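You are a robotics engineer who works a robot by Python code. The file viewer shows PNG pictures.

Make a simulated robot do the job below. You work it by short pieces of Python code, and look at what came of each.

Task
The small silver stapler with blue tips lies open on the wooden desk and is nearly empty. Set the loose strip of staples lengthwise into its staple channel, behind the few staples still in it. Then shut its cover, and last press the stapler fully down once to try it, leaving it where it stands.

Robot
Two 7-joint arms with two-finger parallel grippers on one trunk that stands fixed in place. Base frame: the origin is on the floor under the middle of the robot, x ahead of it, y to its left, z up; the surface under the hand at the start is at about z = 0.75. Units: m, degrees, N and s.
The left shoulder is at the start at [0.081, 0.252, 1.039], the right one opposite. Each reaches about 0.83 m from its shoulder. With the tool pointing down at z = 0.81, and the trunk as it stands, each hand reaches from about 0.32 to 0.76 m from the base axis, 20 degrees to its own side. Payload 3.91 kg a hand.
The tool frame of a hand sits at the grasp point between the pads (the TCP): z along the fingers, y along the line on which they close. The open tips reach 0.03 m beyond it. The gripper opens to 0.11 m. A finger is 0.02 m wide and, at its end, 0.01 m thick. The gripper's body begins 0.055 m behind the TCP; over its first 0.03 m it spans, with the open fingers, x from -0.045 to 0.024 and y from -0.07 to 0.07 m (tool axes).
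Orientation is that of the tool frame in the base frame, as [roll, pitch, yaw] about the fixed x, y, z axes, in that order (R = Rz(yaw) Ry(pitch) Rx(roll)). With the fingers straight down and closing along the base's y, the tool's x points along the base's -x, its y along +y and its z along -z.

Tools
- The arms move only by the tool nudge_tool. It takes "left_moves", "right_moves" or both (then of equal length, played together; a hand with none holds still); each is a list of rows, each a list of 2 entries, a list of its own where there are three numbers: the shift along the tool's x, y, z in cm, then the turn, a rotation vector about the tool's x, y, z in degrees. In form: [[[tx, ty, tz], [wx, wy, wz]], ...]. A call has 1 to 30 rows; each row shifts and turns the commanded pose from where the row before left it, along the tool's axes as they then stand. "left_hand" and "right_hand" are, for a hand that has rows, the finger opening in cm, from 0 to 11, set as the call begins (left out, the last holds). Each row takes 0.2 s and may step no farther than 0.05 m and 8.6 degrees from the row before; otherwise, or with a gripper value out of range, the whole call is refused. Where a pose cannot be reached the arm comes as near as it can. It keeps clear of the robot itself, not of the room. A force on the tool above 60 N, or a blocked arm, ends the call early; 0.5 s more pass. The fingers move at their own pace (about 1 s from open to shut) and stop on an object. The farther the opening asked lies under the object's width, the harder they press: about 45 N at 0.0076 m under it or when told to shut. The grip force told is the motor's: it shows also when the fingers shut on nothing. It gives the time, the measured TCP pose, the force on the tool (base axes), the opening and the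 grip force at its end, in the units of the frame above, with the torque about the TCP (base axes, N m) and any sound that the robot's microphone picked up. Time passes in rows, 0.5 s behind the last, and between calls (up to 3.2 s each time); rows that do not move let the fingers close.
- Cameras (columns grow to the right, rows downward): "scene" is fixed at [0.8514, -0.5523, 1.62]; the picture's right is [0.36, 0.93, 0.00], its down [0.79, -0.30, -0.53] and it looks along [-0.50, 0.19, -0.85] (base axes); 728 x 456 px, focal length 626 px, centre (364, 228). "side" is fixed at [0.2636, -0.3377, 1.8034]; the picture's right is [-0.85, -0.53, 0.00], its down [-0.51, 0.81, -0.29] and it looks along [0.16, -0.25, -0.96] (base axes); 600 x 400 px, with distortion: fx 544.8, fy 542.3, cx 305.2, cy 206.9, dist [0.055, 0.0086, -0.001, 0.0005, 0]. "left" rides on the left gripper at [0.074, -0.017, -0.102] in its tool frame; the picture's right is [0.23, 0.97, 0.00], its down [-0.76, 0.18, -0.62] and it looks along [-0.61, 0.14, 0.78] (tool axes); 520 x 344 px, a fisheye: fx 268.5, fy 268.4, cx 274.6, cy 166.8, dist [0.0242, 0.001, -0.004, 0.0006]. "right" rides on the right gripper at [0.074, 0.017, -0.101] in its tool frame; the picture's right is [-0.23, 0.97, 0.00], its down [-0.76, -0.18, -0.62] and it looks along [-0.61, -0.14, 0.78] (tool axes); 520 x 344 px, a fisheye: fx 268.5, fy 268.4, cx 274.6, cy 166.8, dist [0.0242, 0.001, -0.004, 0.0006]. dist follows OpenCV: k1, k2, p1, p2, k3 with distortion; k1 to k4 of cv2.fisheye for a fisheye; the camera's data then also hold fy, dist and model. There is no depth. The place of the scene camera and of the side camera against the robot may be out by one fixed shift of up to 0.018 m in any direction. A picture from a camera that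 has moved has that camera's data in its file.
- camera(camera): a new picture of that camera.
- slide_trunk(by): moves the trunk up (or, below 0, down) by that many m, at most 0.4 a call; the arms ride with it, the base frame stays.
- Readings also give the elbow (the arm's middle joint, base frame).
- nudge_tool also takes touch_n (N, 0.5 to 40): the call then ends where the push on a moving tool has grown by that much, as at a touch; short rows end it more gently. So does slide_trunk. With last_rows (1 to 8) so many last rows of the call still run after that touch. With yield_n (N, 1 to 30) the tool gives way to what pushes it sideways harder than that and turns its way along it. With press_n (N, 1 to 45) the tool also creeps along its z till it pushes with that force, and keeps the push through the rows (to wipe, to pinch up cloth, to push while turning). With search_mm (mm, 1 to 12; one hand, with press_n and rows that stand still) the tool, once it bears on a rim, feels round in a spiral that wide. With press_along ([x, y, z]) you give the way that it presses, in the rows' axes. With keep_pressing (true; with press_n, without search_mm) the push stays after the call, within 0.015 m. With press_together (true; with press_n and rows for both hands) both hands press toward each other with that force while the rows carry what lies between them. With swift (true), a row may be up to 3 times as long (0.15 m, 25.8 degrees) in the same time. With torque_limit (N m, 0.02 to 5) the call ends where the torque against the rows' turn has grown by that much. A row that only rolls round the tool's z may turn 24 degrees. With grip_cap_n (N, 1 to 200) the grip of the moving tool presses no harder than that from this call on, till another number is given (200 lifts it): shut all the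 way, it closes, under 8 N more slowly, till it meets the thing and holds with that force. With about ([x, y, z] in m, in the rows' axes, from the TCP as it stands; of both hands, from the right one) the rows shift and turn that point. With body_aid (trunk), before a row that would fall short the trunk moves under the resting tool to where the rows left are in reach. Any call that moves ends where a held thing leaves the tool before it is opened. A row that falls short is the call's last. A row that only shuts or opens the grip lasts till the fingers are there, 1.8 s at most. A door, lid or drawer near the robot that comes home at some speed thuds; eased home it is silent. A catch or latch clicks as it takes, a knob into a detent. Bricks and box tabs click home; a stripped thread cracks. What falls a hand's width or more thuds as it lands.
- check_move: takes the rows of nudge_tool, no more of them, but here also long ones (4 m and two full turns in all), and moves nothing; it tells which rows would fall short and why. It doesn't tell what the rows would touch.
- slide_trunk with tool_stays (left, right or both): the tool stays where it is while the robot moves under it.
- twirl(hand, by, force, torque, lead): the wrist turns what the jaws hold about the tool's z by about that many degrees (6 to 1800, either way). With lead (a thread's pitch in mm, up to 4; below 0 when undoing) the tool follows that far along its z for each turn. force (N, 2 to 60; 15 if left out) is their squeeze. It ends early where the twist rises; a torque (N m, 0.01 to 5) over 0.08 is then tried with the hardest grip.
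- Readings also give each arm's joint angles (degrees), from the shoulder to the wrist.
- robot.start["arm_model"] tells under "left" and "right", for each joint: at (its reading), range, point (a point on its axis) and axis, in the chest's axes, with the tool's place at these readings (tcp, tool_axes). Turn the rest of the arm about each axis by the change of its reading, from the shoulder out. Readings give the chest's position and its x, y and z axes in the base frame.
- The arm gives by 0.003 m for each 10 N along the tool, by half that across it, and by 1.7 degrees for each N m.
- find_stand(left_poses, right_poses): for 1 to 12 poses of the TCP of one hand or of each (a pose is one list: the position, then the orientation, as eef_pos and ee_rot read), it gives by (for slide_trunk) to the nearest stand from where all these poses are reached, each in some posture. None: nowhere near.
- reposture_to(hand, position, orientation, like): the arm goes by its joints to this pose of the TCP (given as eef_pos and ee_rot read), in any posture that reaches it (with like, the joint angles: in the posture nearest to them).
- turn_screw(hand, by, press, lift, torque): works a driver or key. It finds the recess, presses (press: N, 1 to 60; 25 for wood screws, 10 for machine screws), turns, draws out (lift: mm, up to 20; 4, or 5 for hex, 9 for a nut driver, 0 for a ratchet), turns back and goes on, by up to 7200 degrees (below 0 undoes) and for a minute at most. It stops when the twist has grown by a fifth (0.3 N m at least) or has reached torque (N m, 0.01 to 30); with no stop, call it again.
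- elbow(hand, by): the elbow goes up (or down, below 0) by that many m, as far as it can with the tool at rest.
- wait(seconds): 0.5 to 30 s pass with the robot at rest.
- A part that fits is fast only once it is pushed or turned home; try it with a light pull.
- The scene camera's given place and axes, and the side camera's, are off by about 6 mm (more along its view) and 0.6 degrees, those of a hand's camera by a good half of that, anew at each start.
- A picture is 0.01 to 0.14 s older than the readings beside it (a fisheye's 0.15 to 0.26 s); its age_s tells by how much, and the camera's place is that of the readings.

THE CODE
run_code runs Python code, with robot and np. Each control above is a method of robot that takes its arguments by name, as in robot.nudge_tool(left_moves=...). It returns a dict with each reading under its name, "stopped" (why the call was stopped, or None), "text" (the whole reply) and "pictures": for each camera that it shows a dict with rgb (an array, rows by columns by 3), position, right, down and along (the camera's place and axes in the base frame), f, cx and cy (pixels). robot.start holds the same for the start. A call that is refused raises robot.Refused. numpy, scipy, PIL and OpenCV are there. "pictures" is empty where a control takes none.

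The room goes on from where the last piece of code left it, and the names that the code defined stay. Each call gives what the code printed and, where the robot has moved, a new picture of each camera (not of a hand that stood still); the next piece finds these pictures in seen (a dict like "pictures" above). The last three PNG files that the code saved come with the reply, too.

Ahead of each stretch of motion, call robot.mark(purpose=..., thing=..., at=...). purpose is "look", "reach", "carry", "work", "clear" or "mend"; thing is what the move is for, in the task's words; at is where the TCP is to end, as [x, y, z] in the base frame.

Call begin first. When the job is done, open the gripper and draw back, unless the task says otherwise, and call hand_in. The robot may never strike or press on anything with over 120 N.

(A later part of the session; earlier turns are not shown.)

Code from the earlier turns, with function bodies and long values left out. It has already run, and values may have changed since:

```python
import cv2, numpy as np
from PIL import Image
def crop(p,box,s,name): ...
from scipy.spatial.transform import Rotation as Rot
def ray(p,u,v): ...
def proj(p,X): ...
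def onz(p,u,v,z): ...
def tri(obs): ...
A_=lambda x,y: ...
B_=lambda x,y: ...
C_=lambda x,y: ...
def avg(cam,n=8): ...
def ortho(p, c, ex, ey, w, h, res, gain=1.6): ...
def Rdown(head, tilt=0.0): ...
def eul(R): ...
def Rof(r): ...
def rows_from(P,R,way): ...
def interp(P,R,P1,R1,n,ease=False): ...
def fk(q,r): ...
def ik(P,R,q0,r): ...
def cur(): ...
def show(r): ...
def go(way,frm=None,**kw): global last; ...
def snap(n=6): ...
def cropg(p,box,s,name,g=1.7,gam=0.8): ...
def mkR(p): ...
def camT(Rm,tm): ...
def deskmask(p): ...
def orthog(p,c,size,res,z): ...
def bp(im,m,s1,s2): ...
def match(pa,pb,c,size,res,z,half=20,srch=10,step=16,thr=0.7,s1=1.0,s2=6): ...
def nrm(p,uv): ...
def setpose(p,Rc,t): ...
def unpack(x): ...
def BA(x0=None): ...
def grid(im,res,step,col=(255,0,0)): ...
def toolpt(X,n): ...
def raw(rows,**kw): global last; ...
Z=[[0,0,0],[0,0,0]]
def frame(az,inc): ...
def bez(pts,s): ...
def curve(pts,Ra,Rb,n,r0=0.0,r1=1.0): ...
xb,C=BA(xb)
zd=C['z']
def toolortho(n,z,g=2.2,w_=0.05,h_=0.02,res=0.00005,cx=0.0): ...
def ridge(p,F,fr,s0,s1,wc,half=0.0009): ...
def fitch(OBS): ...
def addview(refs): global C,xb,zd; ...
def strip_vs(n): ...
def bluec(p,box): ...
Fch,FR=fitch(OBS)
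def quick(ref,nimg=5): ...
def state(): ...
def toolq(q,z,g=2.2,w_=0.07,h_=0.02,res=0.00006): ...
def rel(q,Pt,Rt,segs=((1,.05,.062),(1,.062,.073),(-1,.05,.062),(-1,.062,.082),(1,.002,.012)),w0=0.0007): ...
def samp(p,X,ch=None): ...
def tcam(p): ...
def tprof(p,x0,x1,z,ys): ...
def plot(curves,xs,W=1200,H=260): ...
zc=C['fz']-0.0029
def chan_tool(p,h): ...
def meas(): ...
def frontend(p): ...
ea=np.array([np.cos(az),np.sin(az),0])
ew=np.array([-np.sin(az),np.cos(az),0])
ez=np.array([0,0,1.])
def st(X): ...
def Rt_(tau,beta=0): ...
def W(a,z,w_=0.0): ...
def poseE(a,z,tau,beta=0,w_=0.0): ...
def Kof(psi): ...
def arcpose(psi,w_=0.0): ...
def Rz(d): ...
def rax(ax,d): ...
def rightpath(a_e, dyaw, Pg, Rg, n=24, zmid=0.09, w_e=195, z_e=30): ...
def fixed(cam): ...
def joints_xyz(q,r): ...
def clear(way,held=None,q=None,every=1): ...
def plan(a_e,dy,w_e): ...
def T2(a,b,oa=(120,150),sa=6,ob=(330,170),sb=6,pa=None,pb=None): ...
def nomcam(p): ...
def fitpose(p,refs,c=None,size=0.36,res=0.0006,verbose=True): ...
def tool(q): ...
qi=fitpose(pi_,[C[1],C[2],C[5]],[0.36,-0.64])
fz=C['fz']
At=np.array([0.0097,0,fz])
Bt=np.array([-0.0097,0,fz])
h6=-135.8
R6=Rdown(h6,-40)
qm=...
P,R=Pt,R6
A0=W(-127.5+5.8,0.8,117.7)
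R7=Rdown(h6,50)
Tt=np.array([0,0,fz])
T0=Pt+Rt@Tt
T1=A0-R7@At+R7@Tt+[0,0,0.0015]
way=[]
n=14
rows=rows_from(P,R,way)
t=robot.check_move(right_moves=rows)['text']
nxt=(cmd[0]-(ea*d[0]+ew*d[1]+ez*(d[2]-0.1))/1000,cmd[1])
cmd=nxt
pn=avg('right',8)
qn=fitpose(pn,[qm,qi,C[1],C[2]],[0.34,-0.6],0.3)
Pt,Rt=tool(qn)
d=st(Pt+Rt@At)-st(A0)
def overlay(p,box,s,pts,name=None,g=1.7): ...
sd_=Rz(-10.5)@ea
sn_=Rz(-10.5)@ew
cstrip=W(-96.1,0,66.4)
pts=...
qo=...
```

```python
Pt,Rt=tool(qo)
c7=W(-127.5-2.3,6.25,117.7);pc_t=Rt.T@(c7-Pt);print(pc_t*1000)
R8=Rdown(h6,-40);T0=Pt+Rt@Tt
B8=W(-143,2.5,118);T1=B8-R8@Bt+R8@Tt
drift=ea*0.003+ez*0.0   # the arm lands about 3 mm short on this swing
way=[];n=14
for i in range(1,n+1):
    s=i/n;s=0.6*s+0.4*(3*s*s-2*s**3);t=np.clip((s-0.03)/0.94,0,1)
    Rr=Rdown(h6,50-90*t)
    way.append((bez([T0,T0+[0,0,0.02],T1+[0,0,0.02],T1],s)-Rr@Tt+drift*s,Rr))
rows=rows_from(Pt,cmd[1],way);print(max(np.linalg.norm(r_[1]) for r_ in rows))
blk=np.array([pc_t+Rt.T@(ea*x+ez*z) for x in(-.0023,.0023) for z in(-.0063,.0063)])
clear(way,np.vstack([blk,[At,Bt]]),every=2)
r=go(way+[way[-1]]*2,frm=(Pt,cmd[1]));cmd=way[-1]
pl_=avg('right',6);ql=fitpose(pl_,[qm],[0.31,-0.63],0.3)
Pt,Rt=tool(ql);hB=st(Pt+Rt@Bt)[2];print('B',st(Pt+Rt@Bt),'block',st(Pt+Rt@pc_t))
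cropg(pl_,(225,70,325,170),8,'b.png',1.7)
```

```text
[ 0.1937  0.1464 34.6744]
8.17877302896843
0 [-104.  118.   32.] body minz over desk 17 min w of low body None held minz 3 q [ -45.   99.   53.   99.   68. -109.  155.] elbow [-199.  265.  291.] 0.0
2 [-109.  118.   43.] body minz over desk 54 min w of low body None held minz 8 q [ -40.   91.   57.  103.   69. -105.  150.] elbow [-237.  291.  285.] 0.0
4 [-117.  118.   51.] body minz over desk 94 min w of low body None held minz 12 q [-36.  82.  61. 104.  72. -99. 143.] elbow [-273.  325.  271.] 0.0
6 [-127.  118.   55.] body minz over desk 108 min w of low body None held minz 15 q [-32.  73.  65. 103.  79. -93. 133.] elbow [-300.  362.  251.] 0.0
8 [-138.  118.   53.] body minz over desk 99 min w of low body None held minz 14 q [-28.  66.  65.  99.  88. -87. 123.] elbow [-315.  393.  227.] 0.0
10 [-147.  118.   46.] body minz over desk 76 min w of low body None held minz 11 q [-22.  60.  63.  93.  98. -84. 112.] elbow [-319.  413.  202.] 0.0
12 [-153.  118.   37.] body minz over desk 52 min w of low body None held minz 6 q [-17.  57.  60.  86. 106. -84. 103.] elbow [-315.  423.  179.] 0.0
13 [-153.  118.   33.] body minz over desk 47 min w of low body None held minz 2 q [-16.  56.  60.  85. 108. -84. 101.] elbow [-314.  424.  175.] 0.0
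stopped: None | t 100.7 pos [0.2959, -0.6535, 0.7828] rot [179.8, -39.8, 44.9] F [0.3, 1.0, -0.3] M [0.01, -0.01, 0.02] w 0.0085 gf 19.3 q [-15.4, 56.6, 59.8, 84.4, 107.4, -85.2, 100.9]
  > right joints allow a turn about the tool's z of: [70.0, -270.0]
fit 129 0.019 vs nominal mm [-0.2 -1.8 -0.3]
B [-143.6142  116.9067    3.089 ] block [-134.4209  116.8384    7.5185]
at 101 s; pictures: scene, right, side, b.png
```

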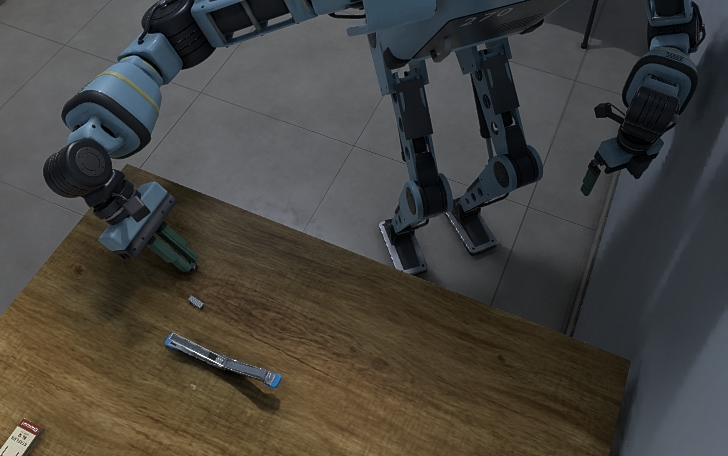

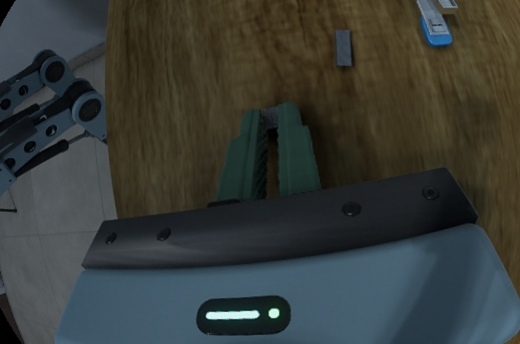

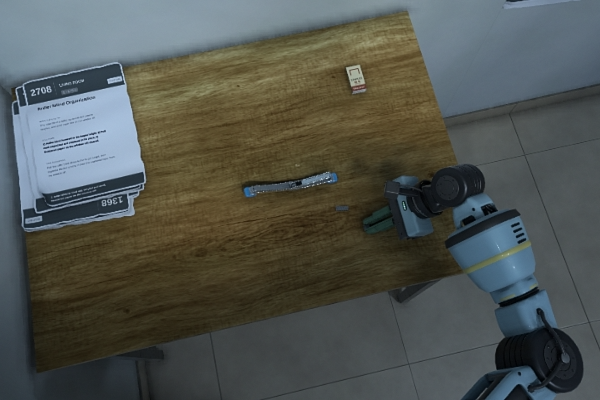

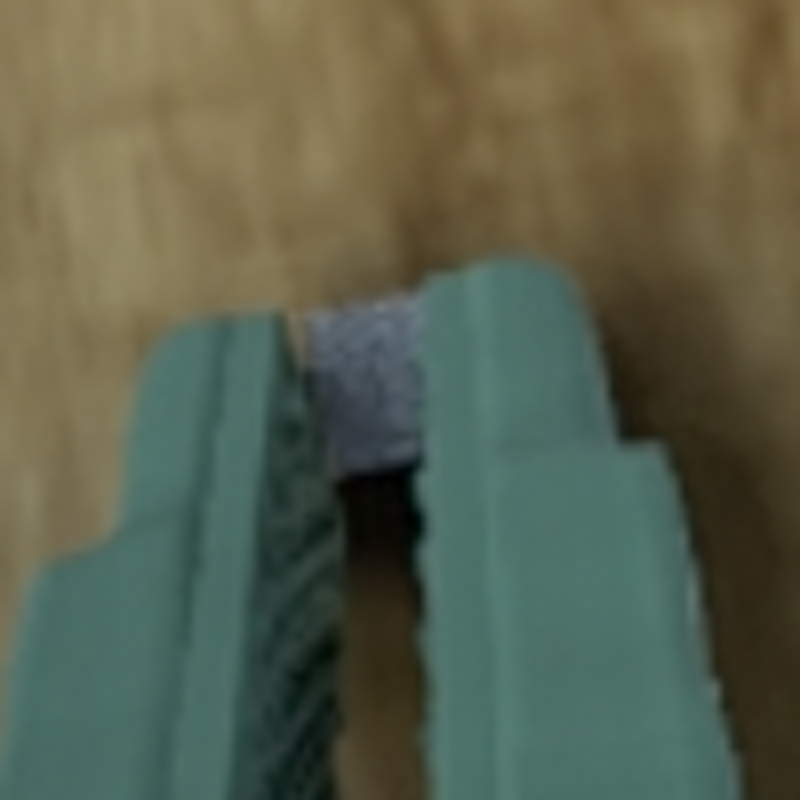

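```python
way=[(cmd[0]-[0,0,d],cmd[1]) for d in (0.0012,0.002,0.0024,0.0024)]
r=go(way,frm=cmd);cmd=way[-1]
r=raw([Z]*3,right_hand=2.0)
pm2=avg('right',8);qm2=fitpose(pm2,[qm],[0.31,-0.63],0.3)
Pt,Rt=tool(qm2);print('B',st(Pt+Rt@Bt))
Image.fromarray(grid(ortho(qm2,W(-134.4,4.5,117),ea,ew,0.04,0.03,0.00005,1.8),0.00005,0.005)).save('b.png')
```

```text
stopped: None | t 101.6 pos [0.2956, -0.6513, 0.78] rot [179.8, -39.7, 45.0] F [-0.1, -0.8, 0.2] M [-0.03, 0.0, -0.05] w 0.0085 gf 19.8 q [-15.3, 56.6, 59.5, 84.4, 107.3, -85.0, 100.8]
  > right joints allow a turn about the tool's z of: [70.0, -270.0]
stopped: None | t 102.6 pos [0.2955, -0.6513, 0.78] rot [179.8, -39.7, 44.9] F [0.4, 0.4, 0.2] M [-0.01, 0.02, -0.02] w 0.0197 gf 0.1 q [-15.3, 56.6, 59.5, 84.4, 107.3, -85.0, 100.8]
  > right joints allow a turn about the tool's z of: [70.0, -270.0]
fit 128 0.014 vs nominal mm [-1.2 -2.1 -0.1]
B [-143.6352  116.9226    1.0862]
at 103 s; pictures: scene, right, side, b.png
```

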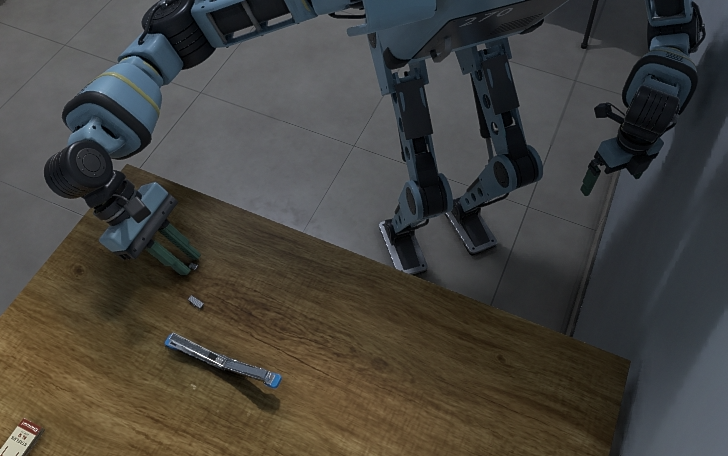

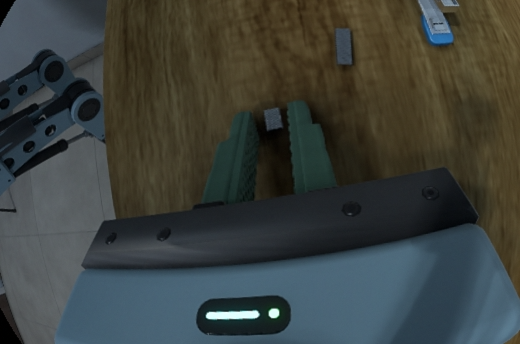

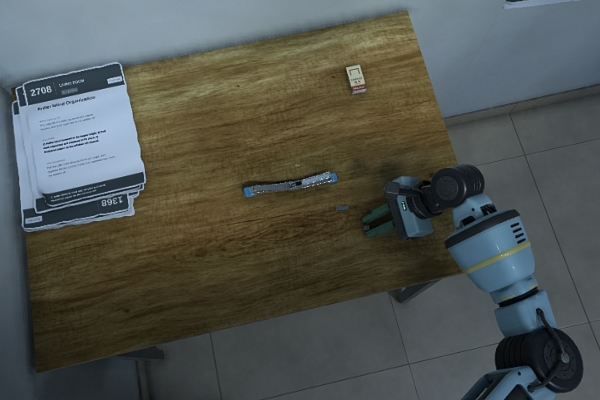

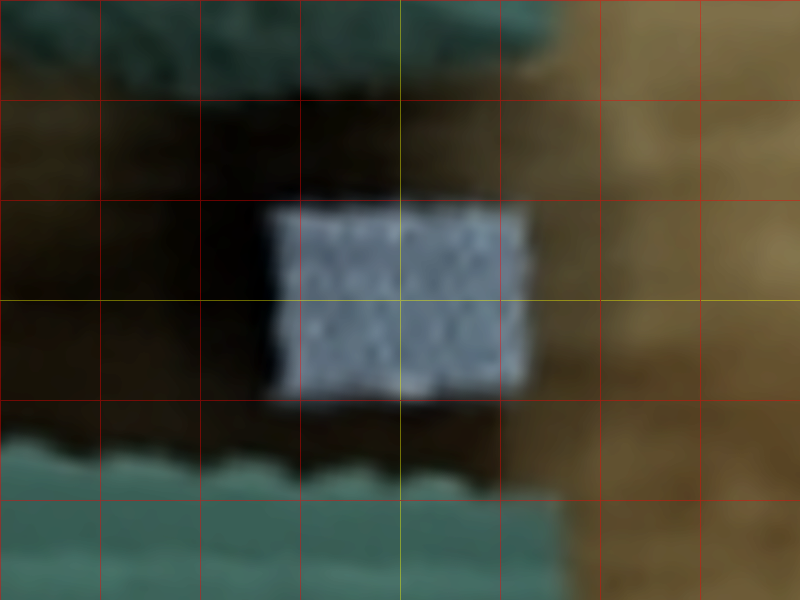

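```python
R9=Rdown(h6+0.3,0);T0=Pt+Rt@Tt;Tg=W(-134.4-1.0,2.0,117.0+0.3)
way=[];n=7
for i in range(1,n+1):
    s=i/n;s=0.6*s+0.4*(3*s*s-2*s**3)
    Rr=Rdown(h6+0.3*s,-40+40*s)
    way.append((bez([T0,T0+[0,0,0.005],Tg+[0,0,0.006],Tg+[0,0,0.0012]],s)-Rr@Tt-ea*0.0013*s,Rr))
clear(way,np.array([At,Bt]),every=2)
r=go(way+[way[-1]]*2,frm=(Pt,cmd[1]));cmd=way[-1]
def see(refs,c,n=6,size=0.3):
    p=avg('right',n);q=fitpose(p,refs,c,size);return (q,)+tool(q)
q30,Pt,Rt=see([qm2,qi,C[2]],[0.31,-0.63]);d=st(Pt+Rt@Tt)-st(Tg);print('tip vs aim',d,eul(Rt))
cropg(q30,(225,70,325,170),8,'b.png',1.7)
```

```text
0 [-155.  117.   35.] body minz over desk 53 min w of low body None held minz 3 q [-17.  57.  61.  87. 104. -85. 104.] elbow [-315.  421.  181.] 0.0
2 [-149.  117.   39.] body minz over desk 71 min w of low body None held minz 5 q [-22.  61.  62.  93.  96. -85. 112.] elbow [-318.  411.  201.] 0.0
4 [-142.  117.   38.] body minz over desk 85 min w of low body None held minz 5 q [-26.  65.  62.  98.  86. -87. 122.] elbow [-314.  393.  221.] 0.0
6 [-137.  117.   35.] body minz over desk 90 min w of low body None held minz 3 q [-28.  69.  61. 101.  80. -89. 129.] elbow [-306.  375.  236.] 0.0
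stopped: None | t 104.5 pos [0.3088, -0.6388, 0.7827] rot [179.8, 0.0, 45.1] F [0.1, 0.2, 0.0] M [0.01, 0.01, 0.0] w 0.0197 gf 0.0 q [-28.4, 69.6, 60.9, 101.4, 80.1, -89.2, 128.4]
  > right joints allow a turn about the tool's z of: [40.0, -300.0]
fit 206 0.046 vs nominal mm [ 0.8  0.2 -0.2]
tip vs aim [0.4685 0.6335 1.9036] [179.7026  -0.0433  45.0088]
at 105 s; pictures: scene, right, side, b.png
```

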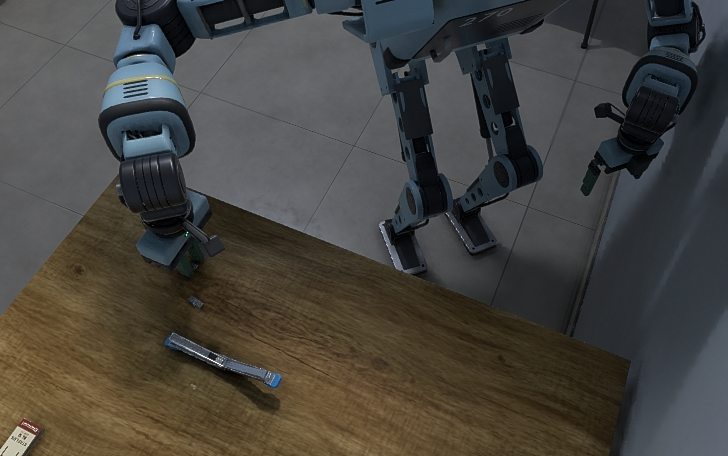

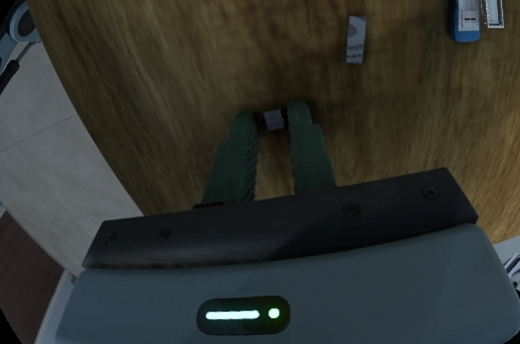

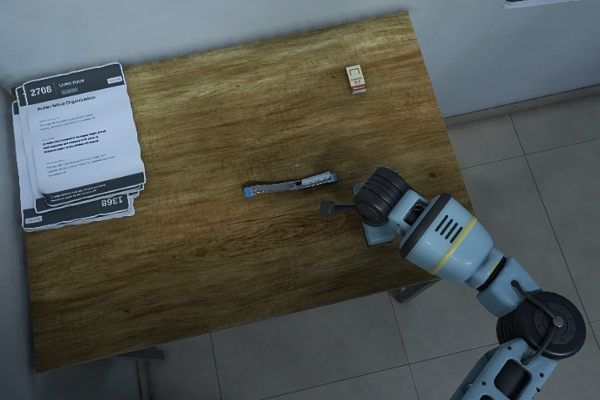

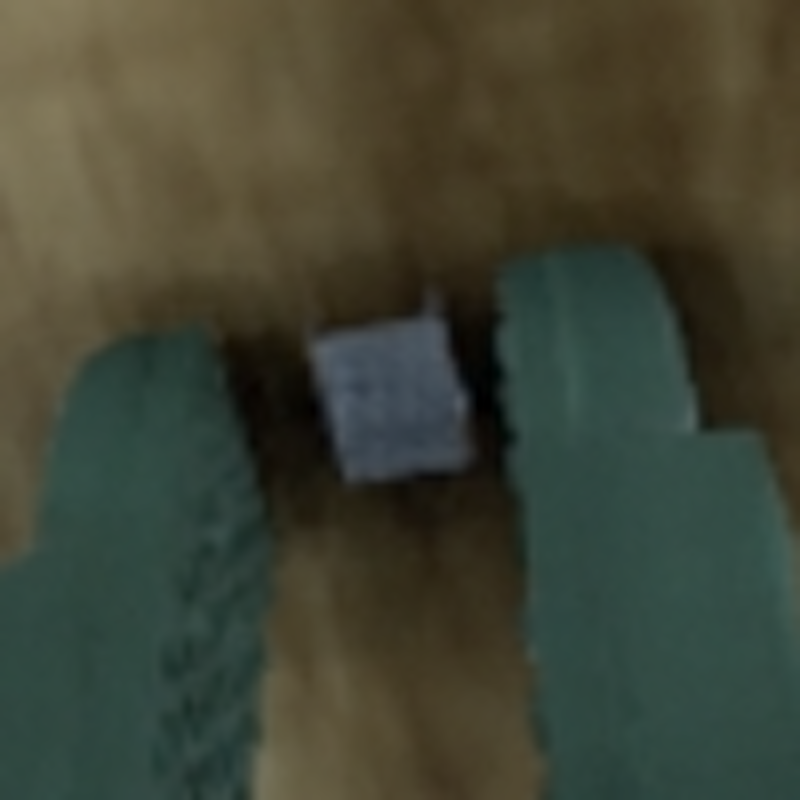

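```python
nxt=(cmd[0]-(ea*d[0]+ew*d[1]+ez*(d[2]+0.15))/1000,cmd[1]@Rot.from_matrix(Rt.T@R9).as_matrix())
r=go([nxt]*3,frm=cmd);cmd=nxt
q31,Pt,Rt=see([q30],[0.31,-0.63]);d=st(Pt+Rt@Tt)-st(Tg);print('tip vs aim',d,eul(Rt))
if -0.6<d[2]<0.35:
    r=raw([Z]*2,right_hand=0.0,grip_cap_n=6)
    q32,Pt,Rt=see([q30],[0.31,-0.63]);print('tip',st(Pt+Rt@Tt))
    Image.fromarray(toolq(q32,zc,2.4,0.04,0.016,0.000035)).save('a.png')
sc31=fixed('scene');sd31=fixed('side')
Image.fromarray(np.vstack([grid(ortho(p,Fch+FR[0]*0.045,FR[0],FR[1],0.11,0.024,0.0001,1.5),0.0001,0.005) for p in (C['sc'],sc31,C[4],q30,qm2)])).save('b.png')
```

```text
stopped: None | t 105.2 pos [0.3093, -0.64, 0.7817] rot [-179.7, 0.3, 44.8] F [0.4, -0.1, -0.3] M [0.03, 0.01, -0.03] w 0.0197 gf 0.0 q [-28.4, 70.0, 60.3, 100.8, 80.3, -89.0, 128.7]
  > right joints allow a turn about the tool's z of: [40.0, -300.0]
fit 116 0.026 vs nominal mm [ 0.5 -1.  -0.2]
tip vs aim [-0.3939  0.2411 -0.2605] [-179.7992    0.1748   44.5758]
stopped: None | t 106.6 pos [0.3094, -0.64, 0.7817] rot [-179.7, 0.3, 44.8] F [-0.2, 0.4, -0.3] M [0.01, -0.03, 0.01] w 0.0092 gf 5.7 q [-28.4, 70.0, 60.3, 100.8, 80.3, -89.0, 128.7]
  > right joints allow a turn about the tool's z of: [40.0, -300.0]
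fit 115 0.026 vs nominal mm [ 0.5 -1.1 -0.8]
tip [-135.8637  117.5003    1.1565]
at 107 s; pictures: scene, right, side, a.png, b.png
```

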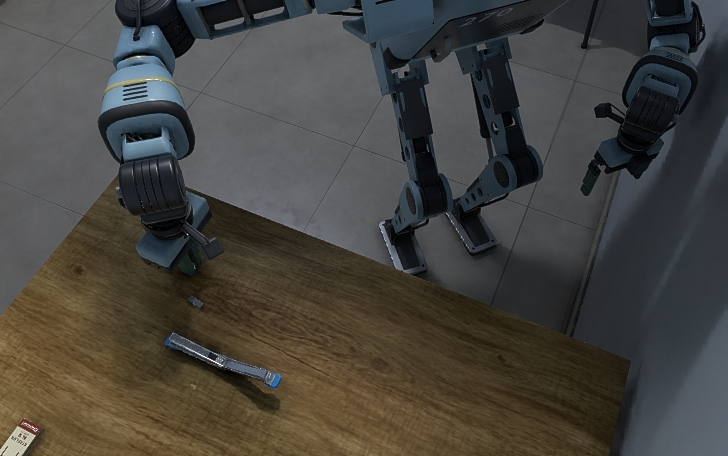

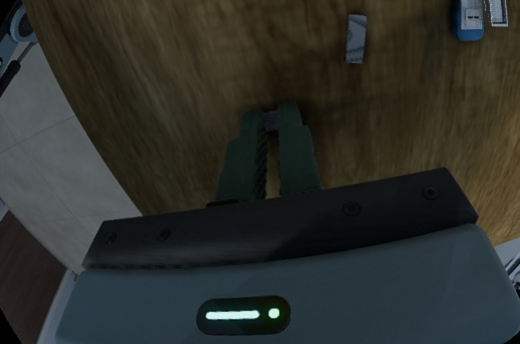

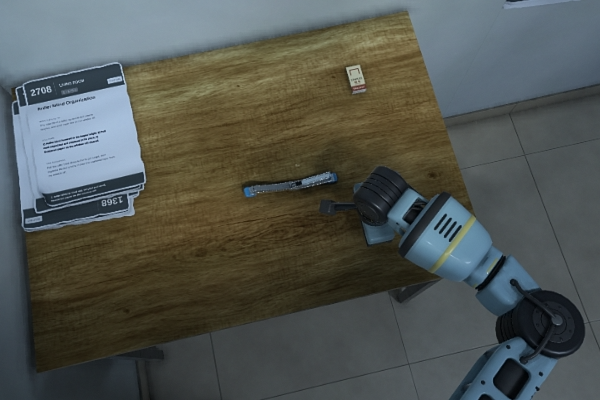

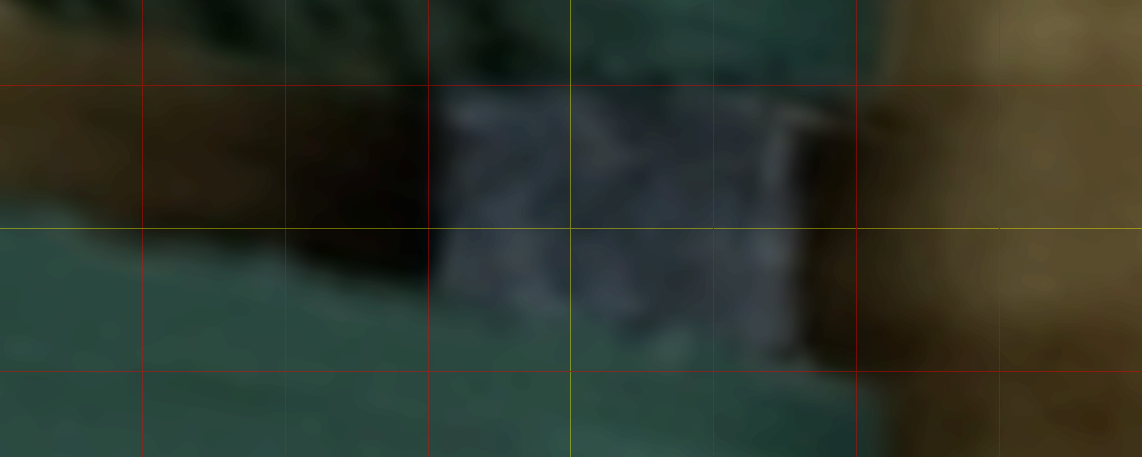

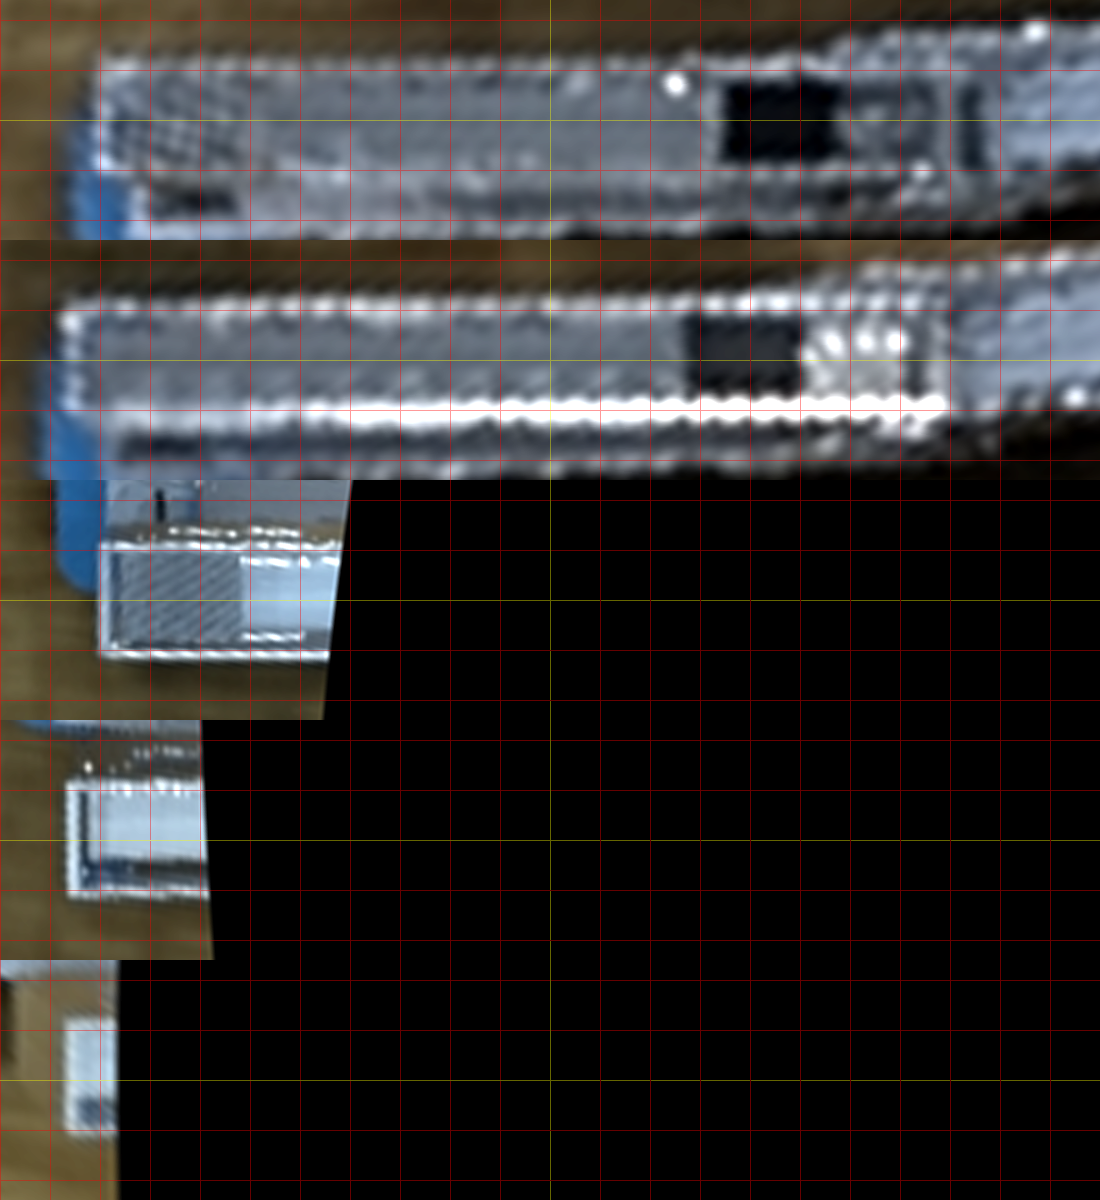

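```python
nxt=(cmd[0]+[0,0,0.0008],cmd[1])
r=go([cmd,cmd,nxt,nxt,nxt,nxt],frm=cmd,right_hand=1.4);cmd=nxt
q31,Pt,Rt=see([q30],[0.31,-0.63]);print('tip',st(Pt+Rt@Tt))
h=st(Pt+Rt@Tt)[2]
if 1.55<h<2.4:
    r=raw([Z]*2,right_hand=0.0,grip_cap_n=10)
    q32,Pt,Rt=see([q30],[0.31,-0.63]);print('tip',st(Pt+Rt@Tt),eul(Rt))
    Image.fromarray(toolq(q32,fz+0.002-0.0045,2.4,0.04,0.016,0.000035)).save('a.png')
```

```text
stopped: None | t 108.2 pos [0.3094, -0.6383, 0.7828] rot [-179.7, 0.3, 44.8] F [0.7, 0.8, 0.0] M [0.01, 0.0, -0.01] w 0.0141 gf 0.1 q [-28.4, 70.0, 60.5, 100.8, 80.3, -89.2, 128.7]
  > right joints allow a turn about the tool's z of: [40.0, -300.0]
fit 117 0.031 vs nominal mm [ 0.7 -1.4  1.2]
tip [-135.8386  117.5061    2.1665]
stopped: None | t 109.2 pos [0.3094, -0.6383, 0.7827] rot [-179.7, 0.3, 44.8] F [-0.1, -0.2, -0.2] M [-0.02, 0.02, -0.01] w 0.009 gf 12.0 q [-28.4, 70.0, 60.5, 100.8, 80.3, -89.2, 128.7]
  > right joints allow a turn about the tool's z of: [40.0, -300.0]
fit 118 0.029 vs nominal mm [ 0.6 -1.4  1.2]
tip [-135.8745  117.5154    2.1306] [-179.7957    0.1628   44.5721]
at 109 s; pictures: scene, side, a.png
```

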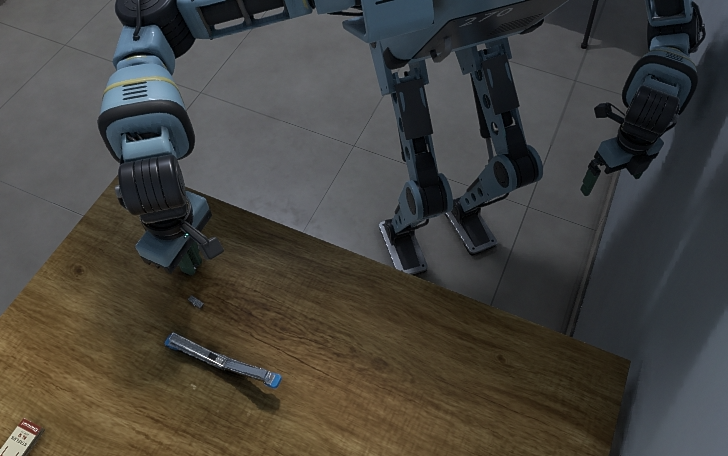

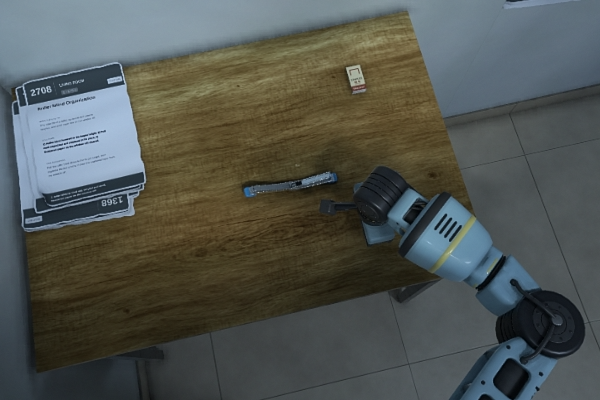

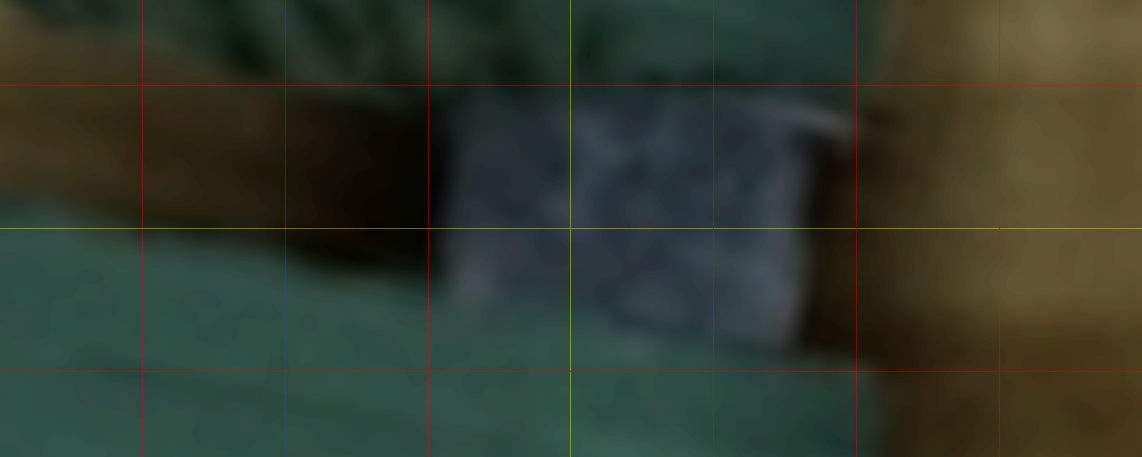

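```python
print('earlier protrusion',(C[('T',4)][0][2]-zd-fz)*1000)
Fold,FRold=Fch.copy(),FR
FR=frame(45.6,10.6);Fch=Fold-frame(45.25,0)[0]*0.00335-FRold[1]*0.0002
Rch=np.stack([FR[0],-FR[1],-FR[2]],1)
zb=fz+0.00213
Ph=Fch+FR[0]*0.0088+FR[2]*(zb+0.0045)+FR[1]*0.0
way=curve([Pt,Pt+[0,0,0.065],Ph+FR[2]*0.035,Ph],Rt,Rch,13,0.12,0.85)
print(robot.check_move(right_moves=rows_from(Pt,Rt,way))['text'])
clear(way,np.array([[0.008,0,zb],[-0.008,0,zb]]),every=2)
robot.mark(purpose='mend',thing='old staples back into the staple channel',at=list(map(float,Ph-FR[2]*0.005)))
r=go(way+[way[-1]]*3,frm=(Pt,Rt));cmd=way[-1]
def meas2(refs,xs_=(-0.0043,0.0082),segs=((0.026,0.04),(0.04,0.055),(0.055,0.07)),n=6):
    q,Pt,Rt=see(refs,[0.43,-0.68],n,0.36)
    e=[np.array(FR)@(Pt+Rt@np.array([x_,0.00032,zb])-Fch)*1000 for x_ in xs_]
    pts=[]
    for s0,s1 in segs:
        a=ridge(q,Fch,FR,s0,s1,0.0053+W0[0],0.0012)[0]*1000;b=ridge(q,Fch,FR,s0,s1,-0.0053+W0[0],0.0012)[0]*1000;pts.append(((s0+s1)*500,a,b))
    pts=np.array(pts);k=np.polyfit(pts[:,0],(pts[:,1]+pts[:,2])/2,1)
    print('ends',e[0].round(2),e[1].round(2),'rims',pts.round(2).tolist())
    print('offset m front/rear',[round(float(np.polyval(k,x[0])-x[1]),2) for x in e],'rot',Rot.from_matrix(Rt.T@Rch).as_rotvec(degrees=True).round(2),'chan yaw',round(np.degrees(k[0]),2))
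    return q,e
W0=[0.0]
q33,e=meas2([C[5],C[6],C[2]])
Image.fromarray(np.vstack([grid(ortho(q33,Fch+FR[0]*0.04,FR[0],FR[1],0.11,0.024,0.0001,1.6),0.0001,0.005),toolq(q33,zb-0.0045,2.2,0.066,0.02,0.00006)[:,:1100]])).save('a.png')
```

```text
earlier protrusion 2.02964081806041
every row is in reach
0 [-135.  117.   42.] body minz over desk 97 min w of low body None held minz 8 q [-28.  70.  62. 101.  80. -90. 129.] elbow [-305.  373.  237.] 0.0
2 [-130.  108.   62.] body minz over desk 117 min w of low body None held minz 28 q [-28.  72.  64. 100.  81. -93. 129.] elbow [-300.  363.  243.] 0.0
4 [-116.   83.   80.] body minz over desk 134 min w of low body None held minz 46 q [-27.  78.  63.  95.  82. -95. 130.] elbow [-281.  336.  260.] 0.0
6 [-96.  49.  88.] body minz over desk 140 min w of low body None held minz 53 q [-29.  87.  61.  87.  84. -93. 129.] elbow [-251.  303.  284.] 0.0
8 [-79.  18.  85.] body minz over desk 135 min w of low body None held minz 49 q [-32.  96.  59.  78.  86. -90. 128.] elbow [-216.  276.  302.] 0.0
10 [-71.   1.  75.] body minz over desk 124 min w of low body None held minz 39 q [-35. 100.  58.  73.  88. -87. 126.] elbow [-195.  263.  308.] 0.0
12 [-71.  -2.  65.] body minz over desk 115 min w of low body None held minz 30 q [-36. 101.  57.  71.  89. -85. 126.] elbow [-190.  260.  307.] 0.0
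stopped: None | t 112.5 pos [0.4384, -0.6782, 0.8124] rot [-180.0, 10.5, 45.4] F [-0.3, -0.7, 0.5] M [0.0, 0.01, 0.02] w 0.009 gf 12.4 q [-33.4, 101.6, 53.8, 70.7, 90.3, -84.6, 125.8]
  > right joints allow a turn about the tool's z of: [40.0, -290.0]
fit 622 0.022 vs nominal mm [ 0.6 -1.   0. ]
ends [ 5.48 -1.14  3.72] [17.98 -1.19  3.77] rims [[33.0, 5.56, -5.07], [47.5, 5.58, -5.03], [62.5, 5.68, -4.98]]
offset m front/rear [1.28, 1.38] rot [-0.02 -0.22 -0.25] chan yaw 0.21
at 113 s; pictures: scene, right, side, a.png
```

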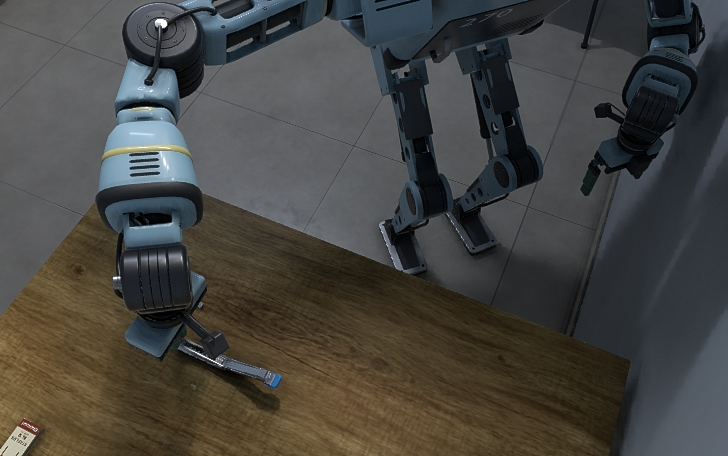

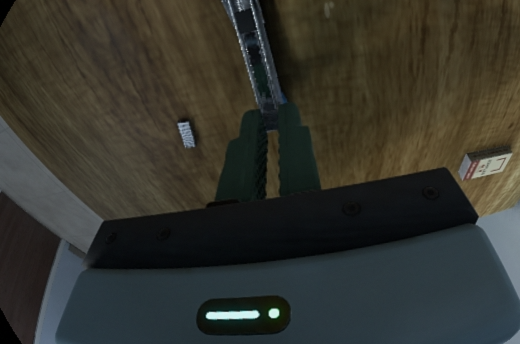

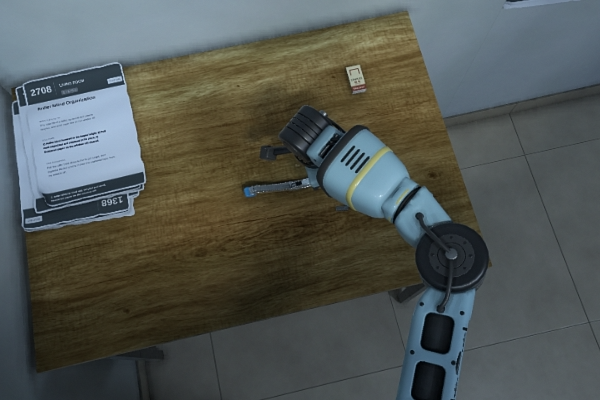

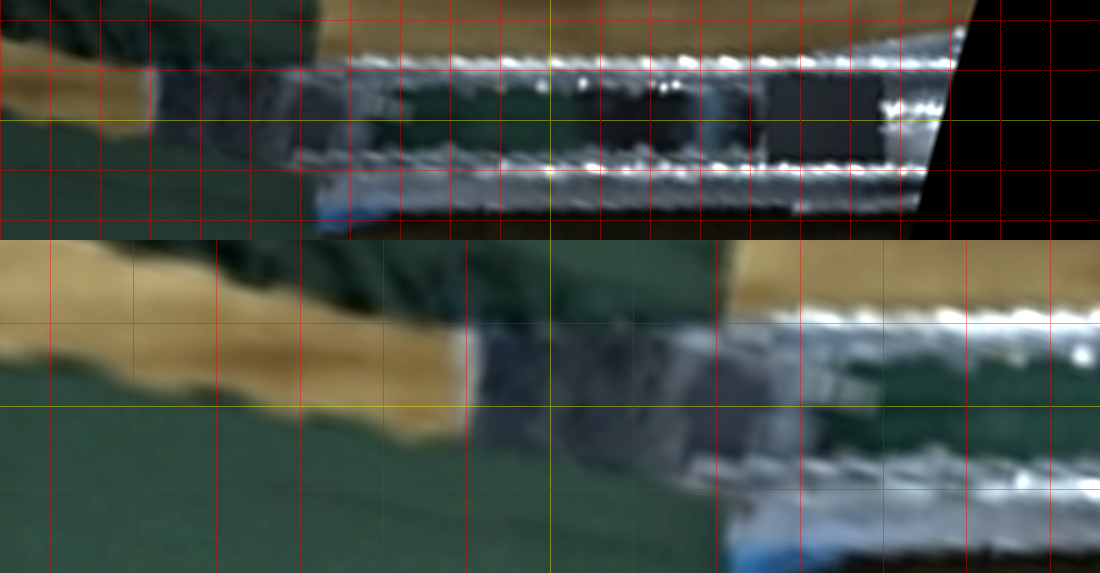

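```python
r=raw([[[-0.04,-0.06,0.08],[0,-0.1,-0.2]],[[-0.02,-0.035,0.08],[0,-0.1,-0.2]],[[0,0,0.07],[0,0,0]],Z,Z,Z])
q34,e=meas2([q33]);scr=fixed('scene');bs2=(260,366,290,394);c0=bluec(scr,bs2)
```

```text
stopped: None | t 113.8 pos [0.4371, -0.6792, 0.8098] rot [179.8, 10.8, 45.9] F [-0.2, 0.4, 0.3] M [-0.02, -0.02, 0.01] w 0.009 gf 11.8 q [-33.3, 101.3, 53.5, 71.5, 89.6, -84.4, 125.9]
  > right joints allow a turn about the tool's z of: [40.0, -290.0]
fit 296 0.015 vs nominal mm [ 1.2 -0.6 -0.5]
ends [ 4.58 -0.    1.53] [17.08  0.04  1.48] rims [[33.0, 5.56, -5.07], [47.5, 5.61, -5.05], [62.5, 5.55, -5.04]]
offset m front/rear [0.25, 0.21] rot [0.29 0.22 0.21] chan yaw 0.02
at 114 s; pictures: scene, side
```

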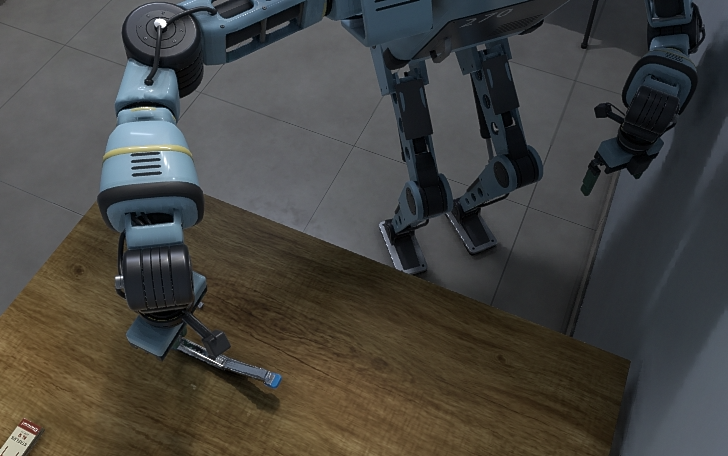

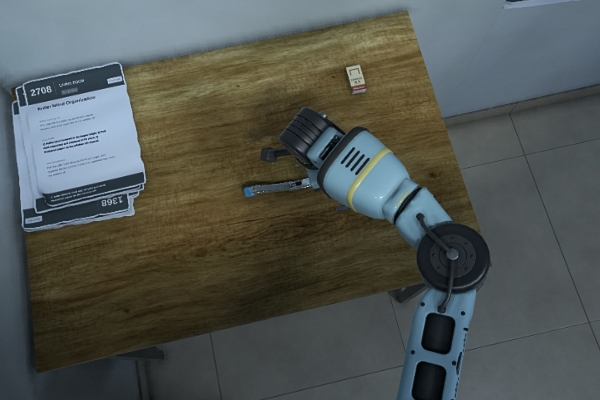

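```python
r=raw([[[0,0.012,0.07],[0,0,0]],[[0,0,0.07],[0,0,0]],[[0,0,0.07],[0,0,0]],[[0,0,0.06],[0,0,0]],Z,Z,Z])
q35,e=meas2([q33]);print('cover px',bluec(fixed('scene'),bs2)-c0)
Image.fromarray(np.vstack([grid(ortho(q,Fch+FR[0]*0.04,FR[0],FR[1],0.11,0.024,0.0001,1.6),0.0001,0.005) for q in (q34,q35)])).save('a.png')
```

```text
stopped: None | t 115.3 pos [0.4378, -0.6807, 0.808] rot [179.8, 10.8, 45.9] F [0.2, 0.2, 0.3] M [-0.01, -0.01, 0.01] w 0.009 gf 11.8 q [-33.5, 101.3, 53.4, 71.2, 89.7, -84.1, 125.7]
  > right joints allow a turn about the tool's z of: [40.0, -290.0]
fit 291 0.018 vs nominal mm [ 0.9 -0.3  0.3]
ends [ 4.07 -0.48 -0.12] [16.57 -0.43 -0.17] rims [[33.0, 5.55, -5.11], [47.5, 5.49, -5.05], [62.5, 5.61, -5.01]]
offset m front/rear [0.6, 0.59] rot [0.31 0.24 0.22] chan yaw 0.16
cover px [-0.4842 -0.1298]
at 115 s; pictures: scene, side, a.png
```

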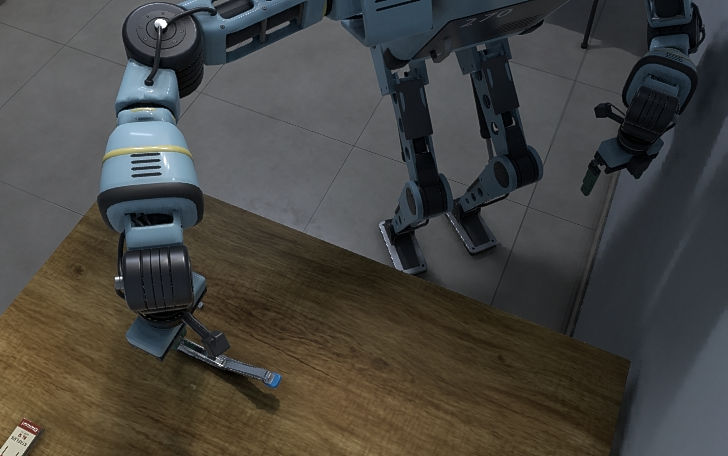

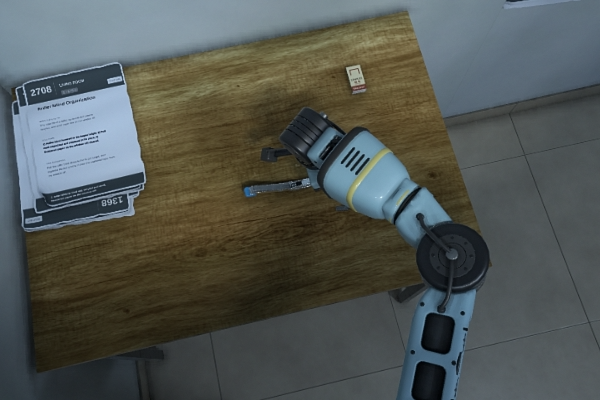

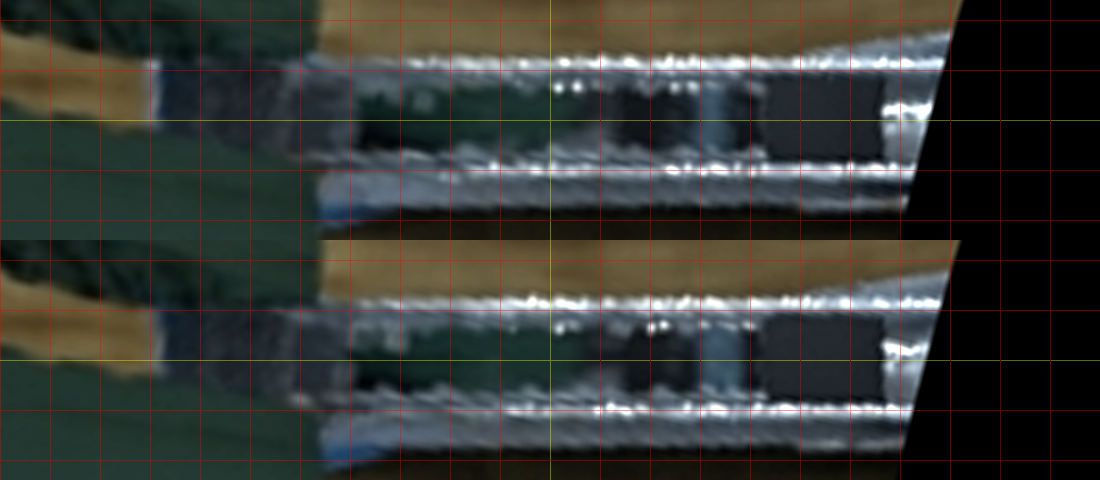

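```python
r=raw([[[0,-0.01,0.06],[0,0,0]],[[0,-0.02,0.0],[0,0,0]],[[0,-0.02,0.0],[0,0,0]],Z,Z,Z])
q36,e=meas2([q33]);print('cover px',bluec(fixed('scene'),bs2)-c0)
def nose(p):
    ss=np.arange(-0.004,0.008,0.00005);ws=np.arange(0.001,0.004,0.0001)
    X=Fch+ss[:,None,None]*FR[0]+ws[None,:,None]*FR[1];a=samp(p,X).mean(1);g=a[:,2]/(a[:,0]+1)
    lo=np.median(g[:30]);return round(ss[np.argmax(g>lo+0.3)]*1000,2)
print('nose s',[nose(q) for q in (q33,q34,q35,q36)])
Image.fromarray(np.vstack([grid(ortho(q,Fch+FR[0]*0.04,FR[0],FR[1],0.11,0.024,0.0001,1.6),0.0001,0.005) for q in (q34,q35,q36)])).save('a.png')
```

```text
stopped: None | t 116.6 pos [0.4365, -0.68, 0.8082] rot [179.8, 10.8, 45.9] F [0.1, 0.7, -0.4] M [0.0, 0.0, -0.01] w 0.009 gf 12.7 q [-33.5, 101.1, 53.3, 71.6, 89.6, -84.1, 125.9]
  > right joints allow a turn about the tool's z of: [40.0, -290.0]
fit 288 0.02 vs nominal mm [ 1.6 -0.8  0.5]
ends [ 3.87  0.51 -0.9 ] [16.37  0.56 -0.95] rims [[33.0, 5.93, -4.79], [47.5, 5.81, -4.78], [62.5, 5.69, -4.97]]
offset m front/rear [0.29, 0.15] rot [0.29 0.24 0.23] chan yaw -0.41
cover px [-0.6257  0.3802]
nose s [np.float64(-0.4), np.float64(-0.45), np.float64(0.15), np.float64(-0.25)]
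at 117 s; pictures: scene, side, a.png
```

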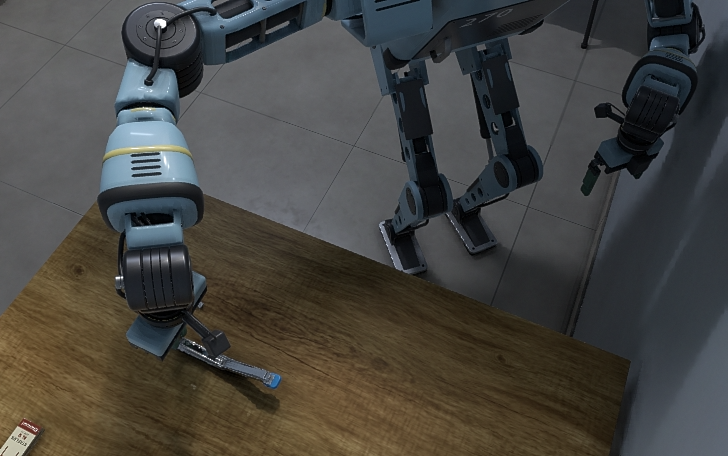

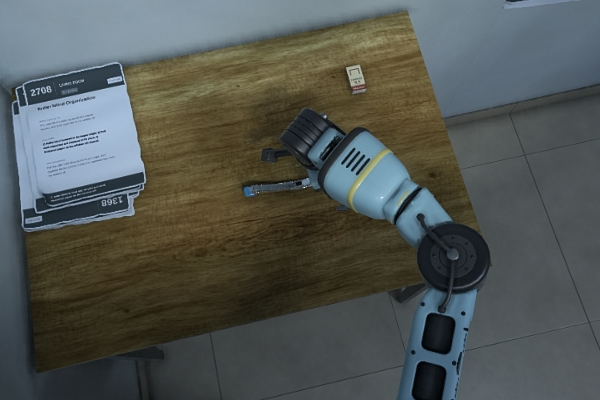

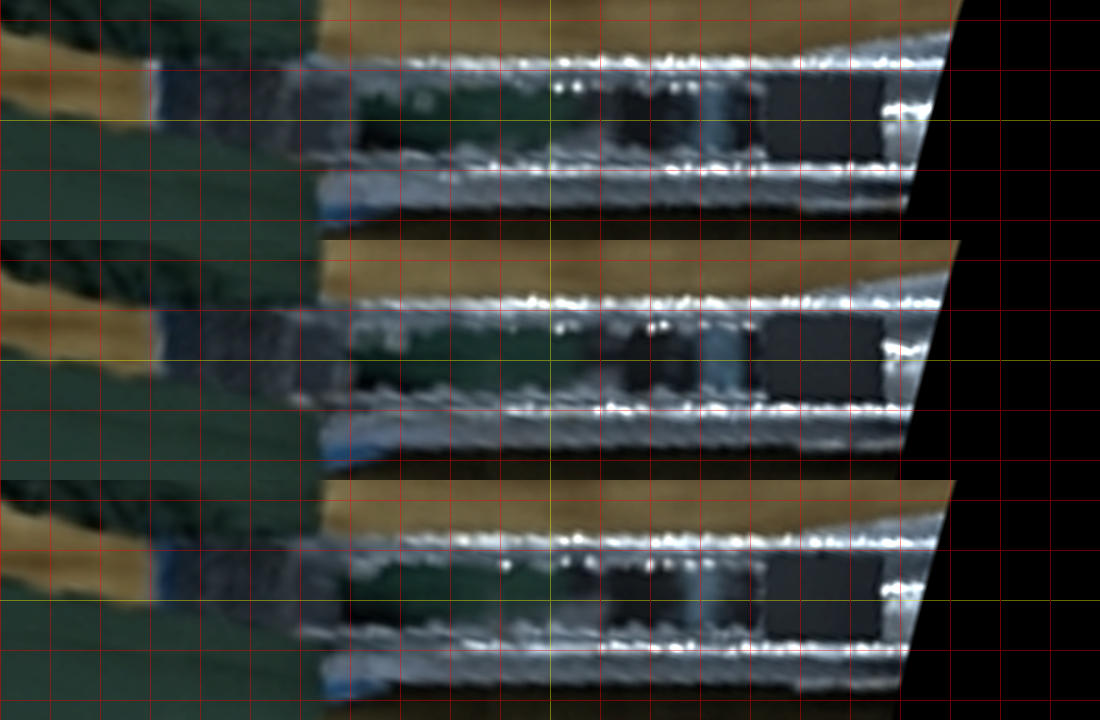

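```python
robot.mark(purpose='clear',thing='old staples',at=r['right_eef_pos'])
r=raw([Z]*4,right_hand=2.0,grip_cap_n=6)
q37,Pt,Rt=see([q33],[0.43,-0.68],8,0.36)
sc32=fixed('scene')
cropg(q37,(235,60,315,150),11,'b.png',1.7)
Image.fromarray(np.vstack([grid(ortho(q,Fch+FR[0]*0.025,FR[0],FR[1],0.07,0.02,0.00006,1.8),0.00006,0.005) for q in (q36,q37)])).save('a.png')
```

```text
stopped: None | t 117.8 pos [0.4365, -0.6801, 0.8082] rot [179.8, 10.8, 45.9] F [0.8, -0.6, -0.2] M [0.03, -0.01, 0.0] w 0.0196 gf 0.0 q [-33.5, 101.1, 53.3, 71.6, 89.6, -84.1, 125.9]
  > right joints allow a turn about the tool's z of: [40.0, -290.0]
fit 276 0.02 vs nominal mm [ 1.6 -0.8  0.4]
at 118 s; pictures: scene, right, side, b.png, a.png
```

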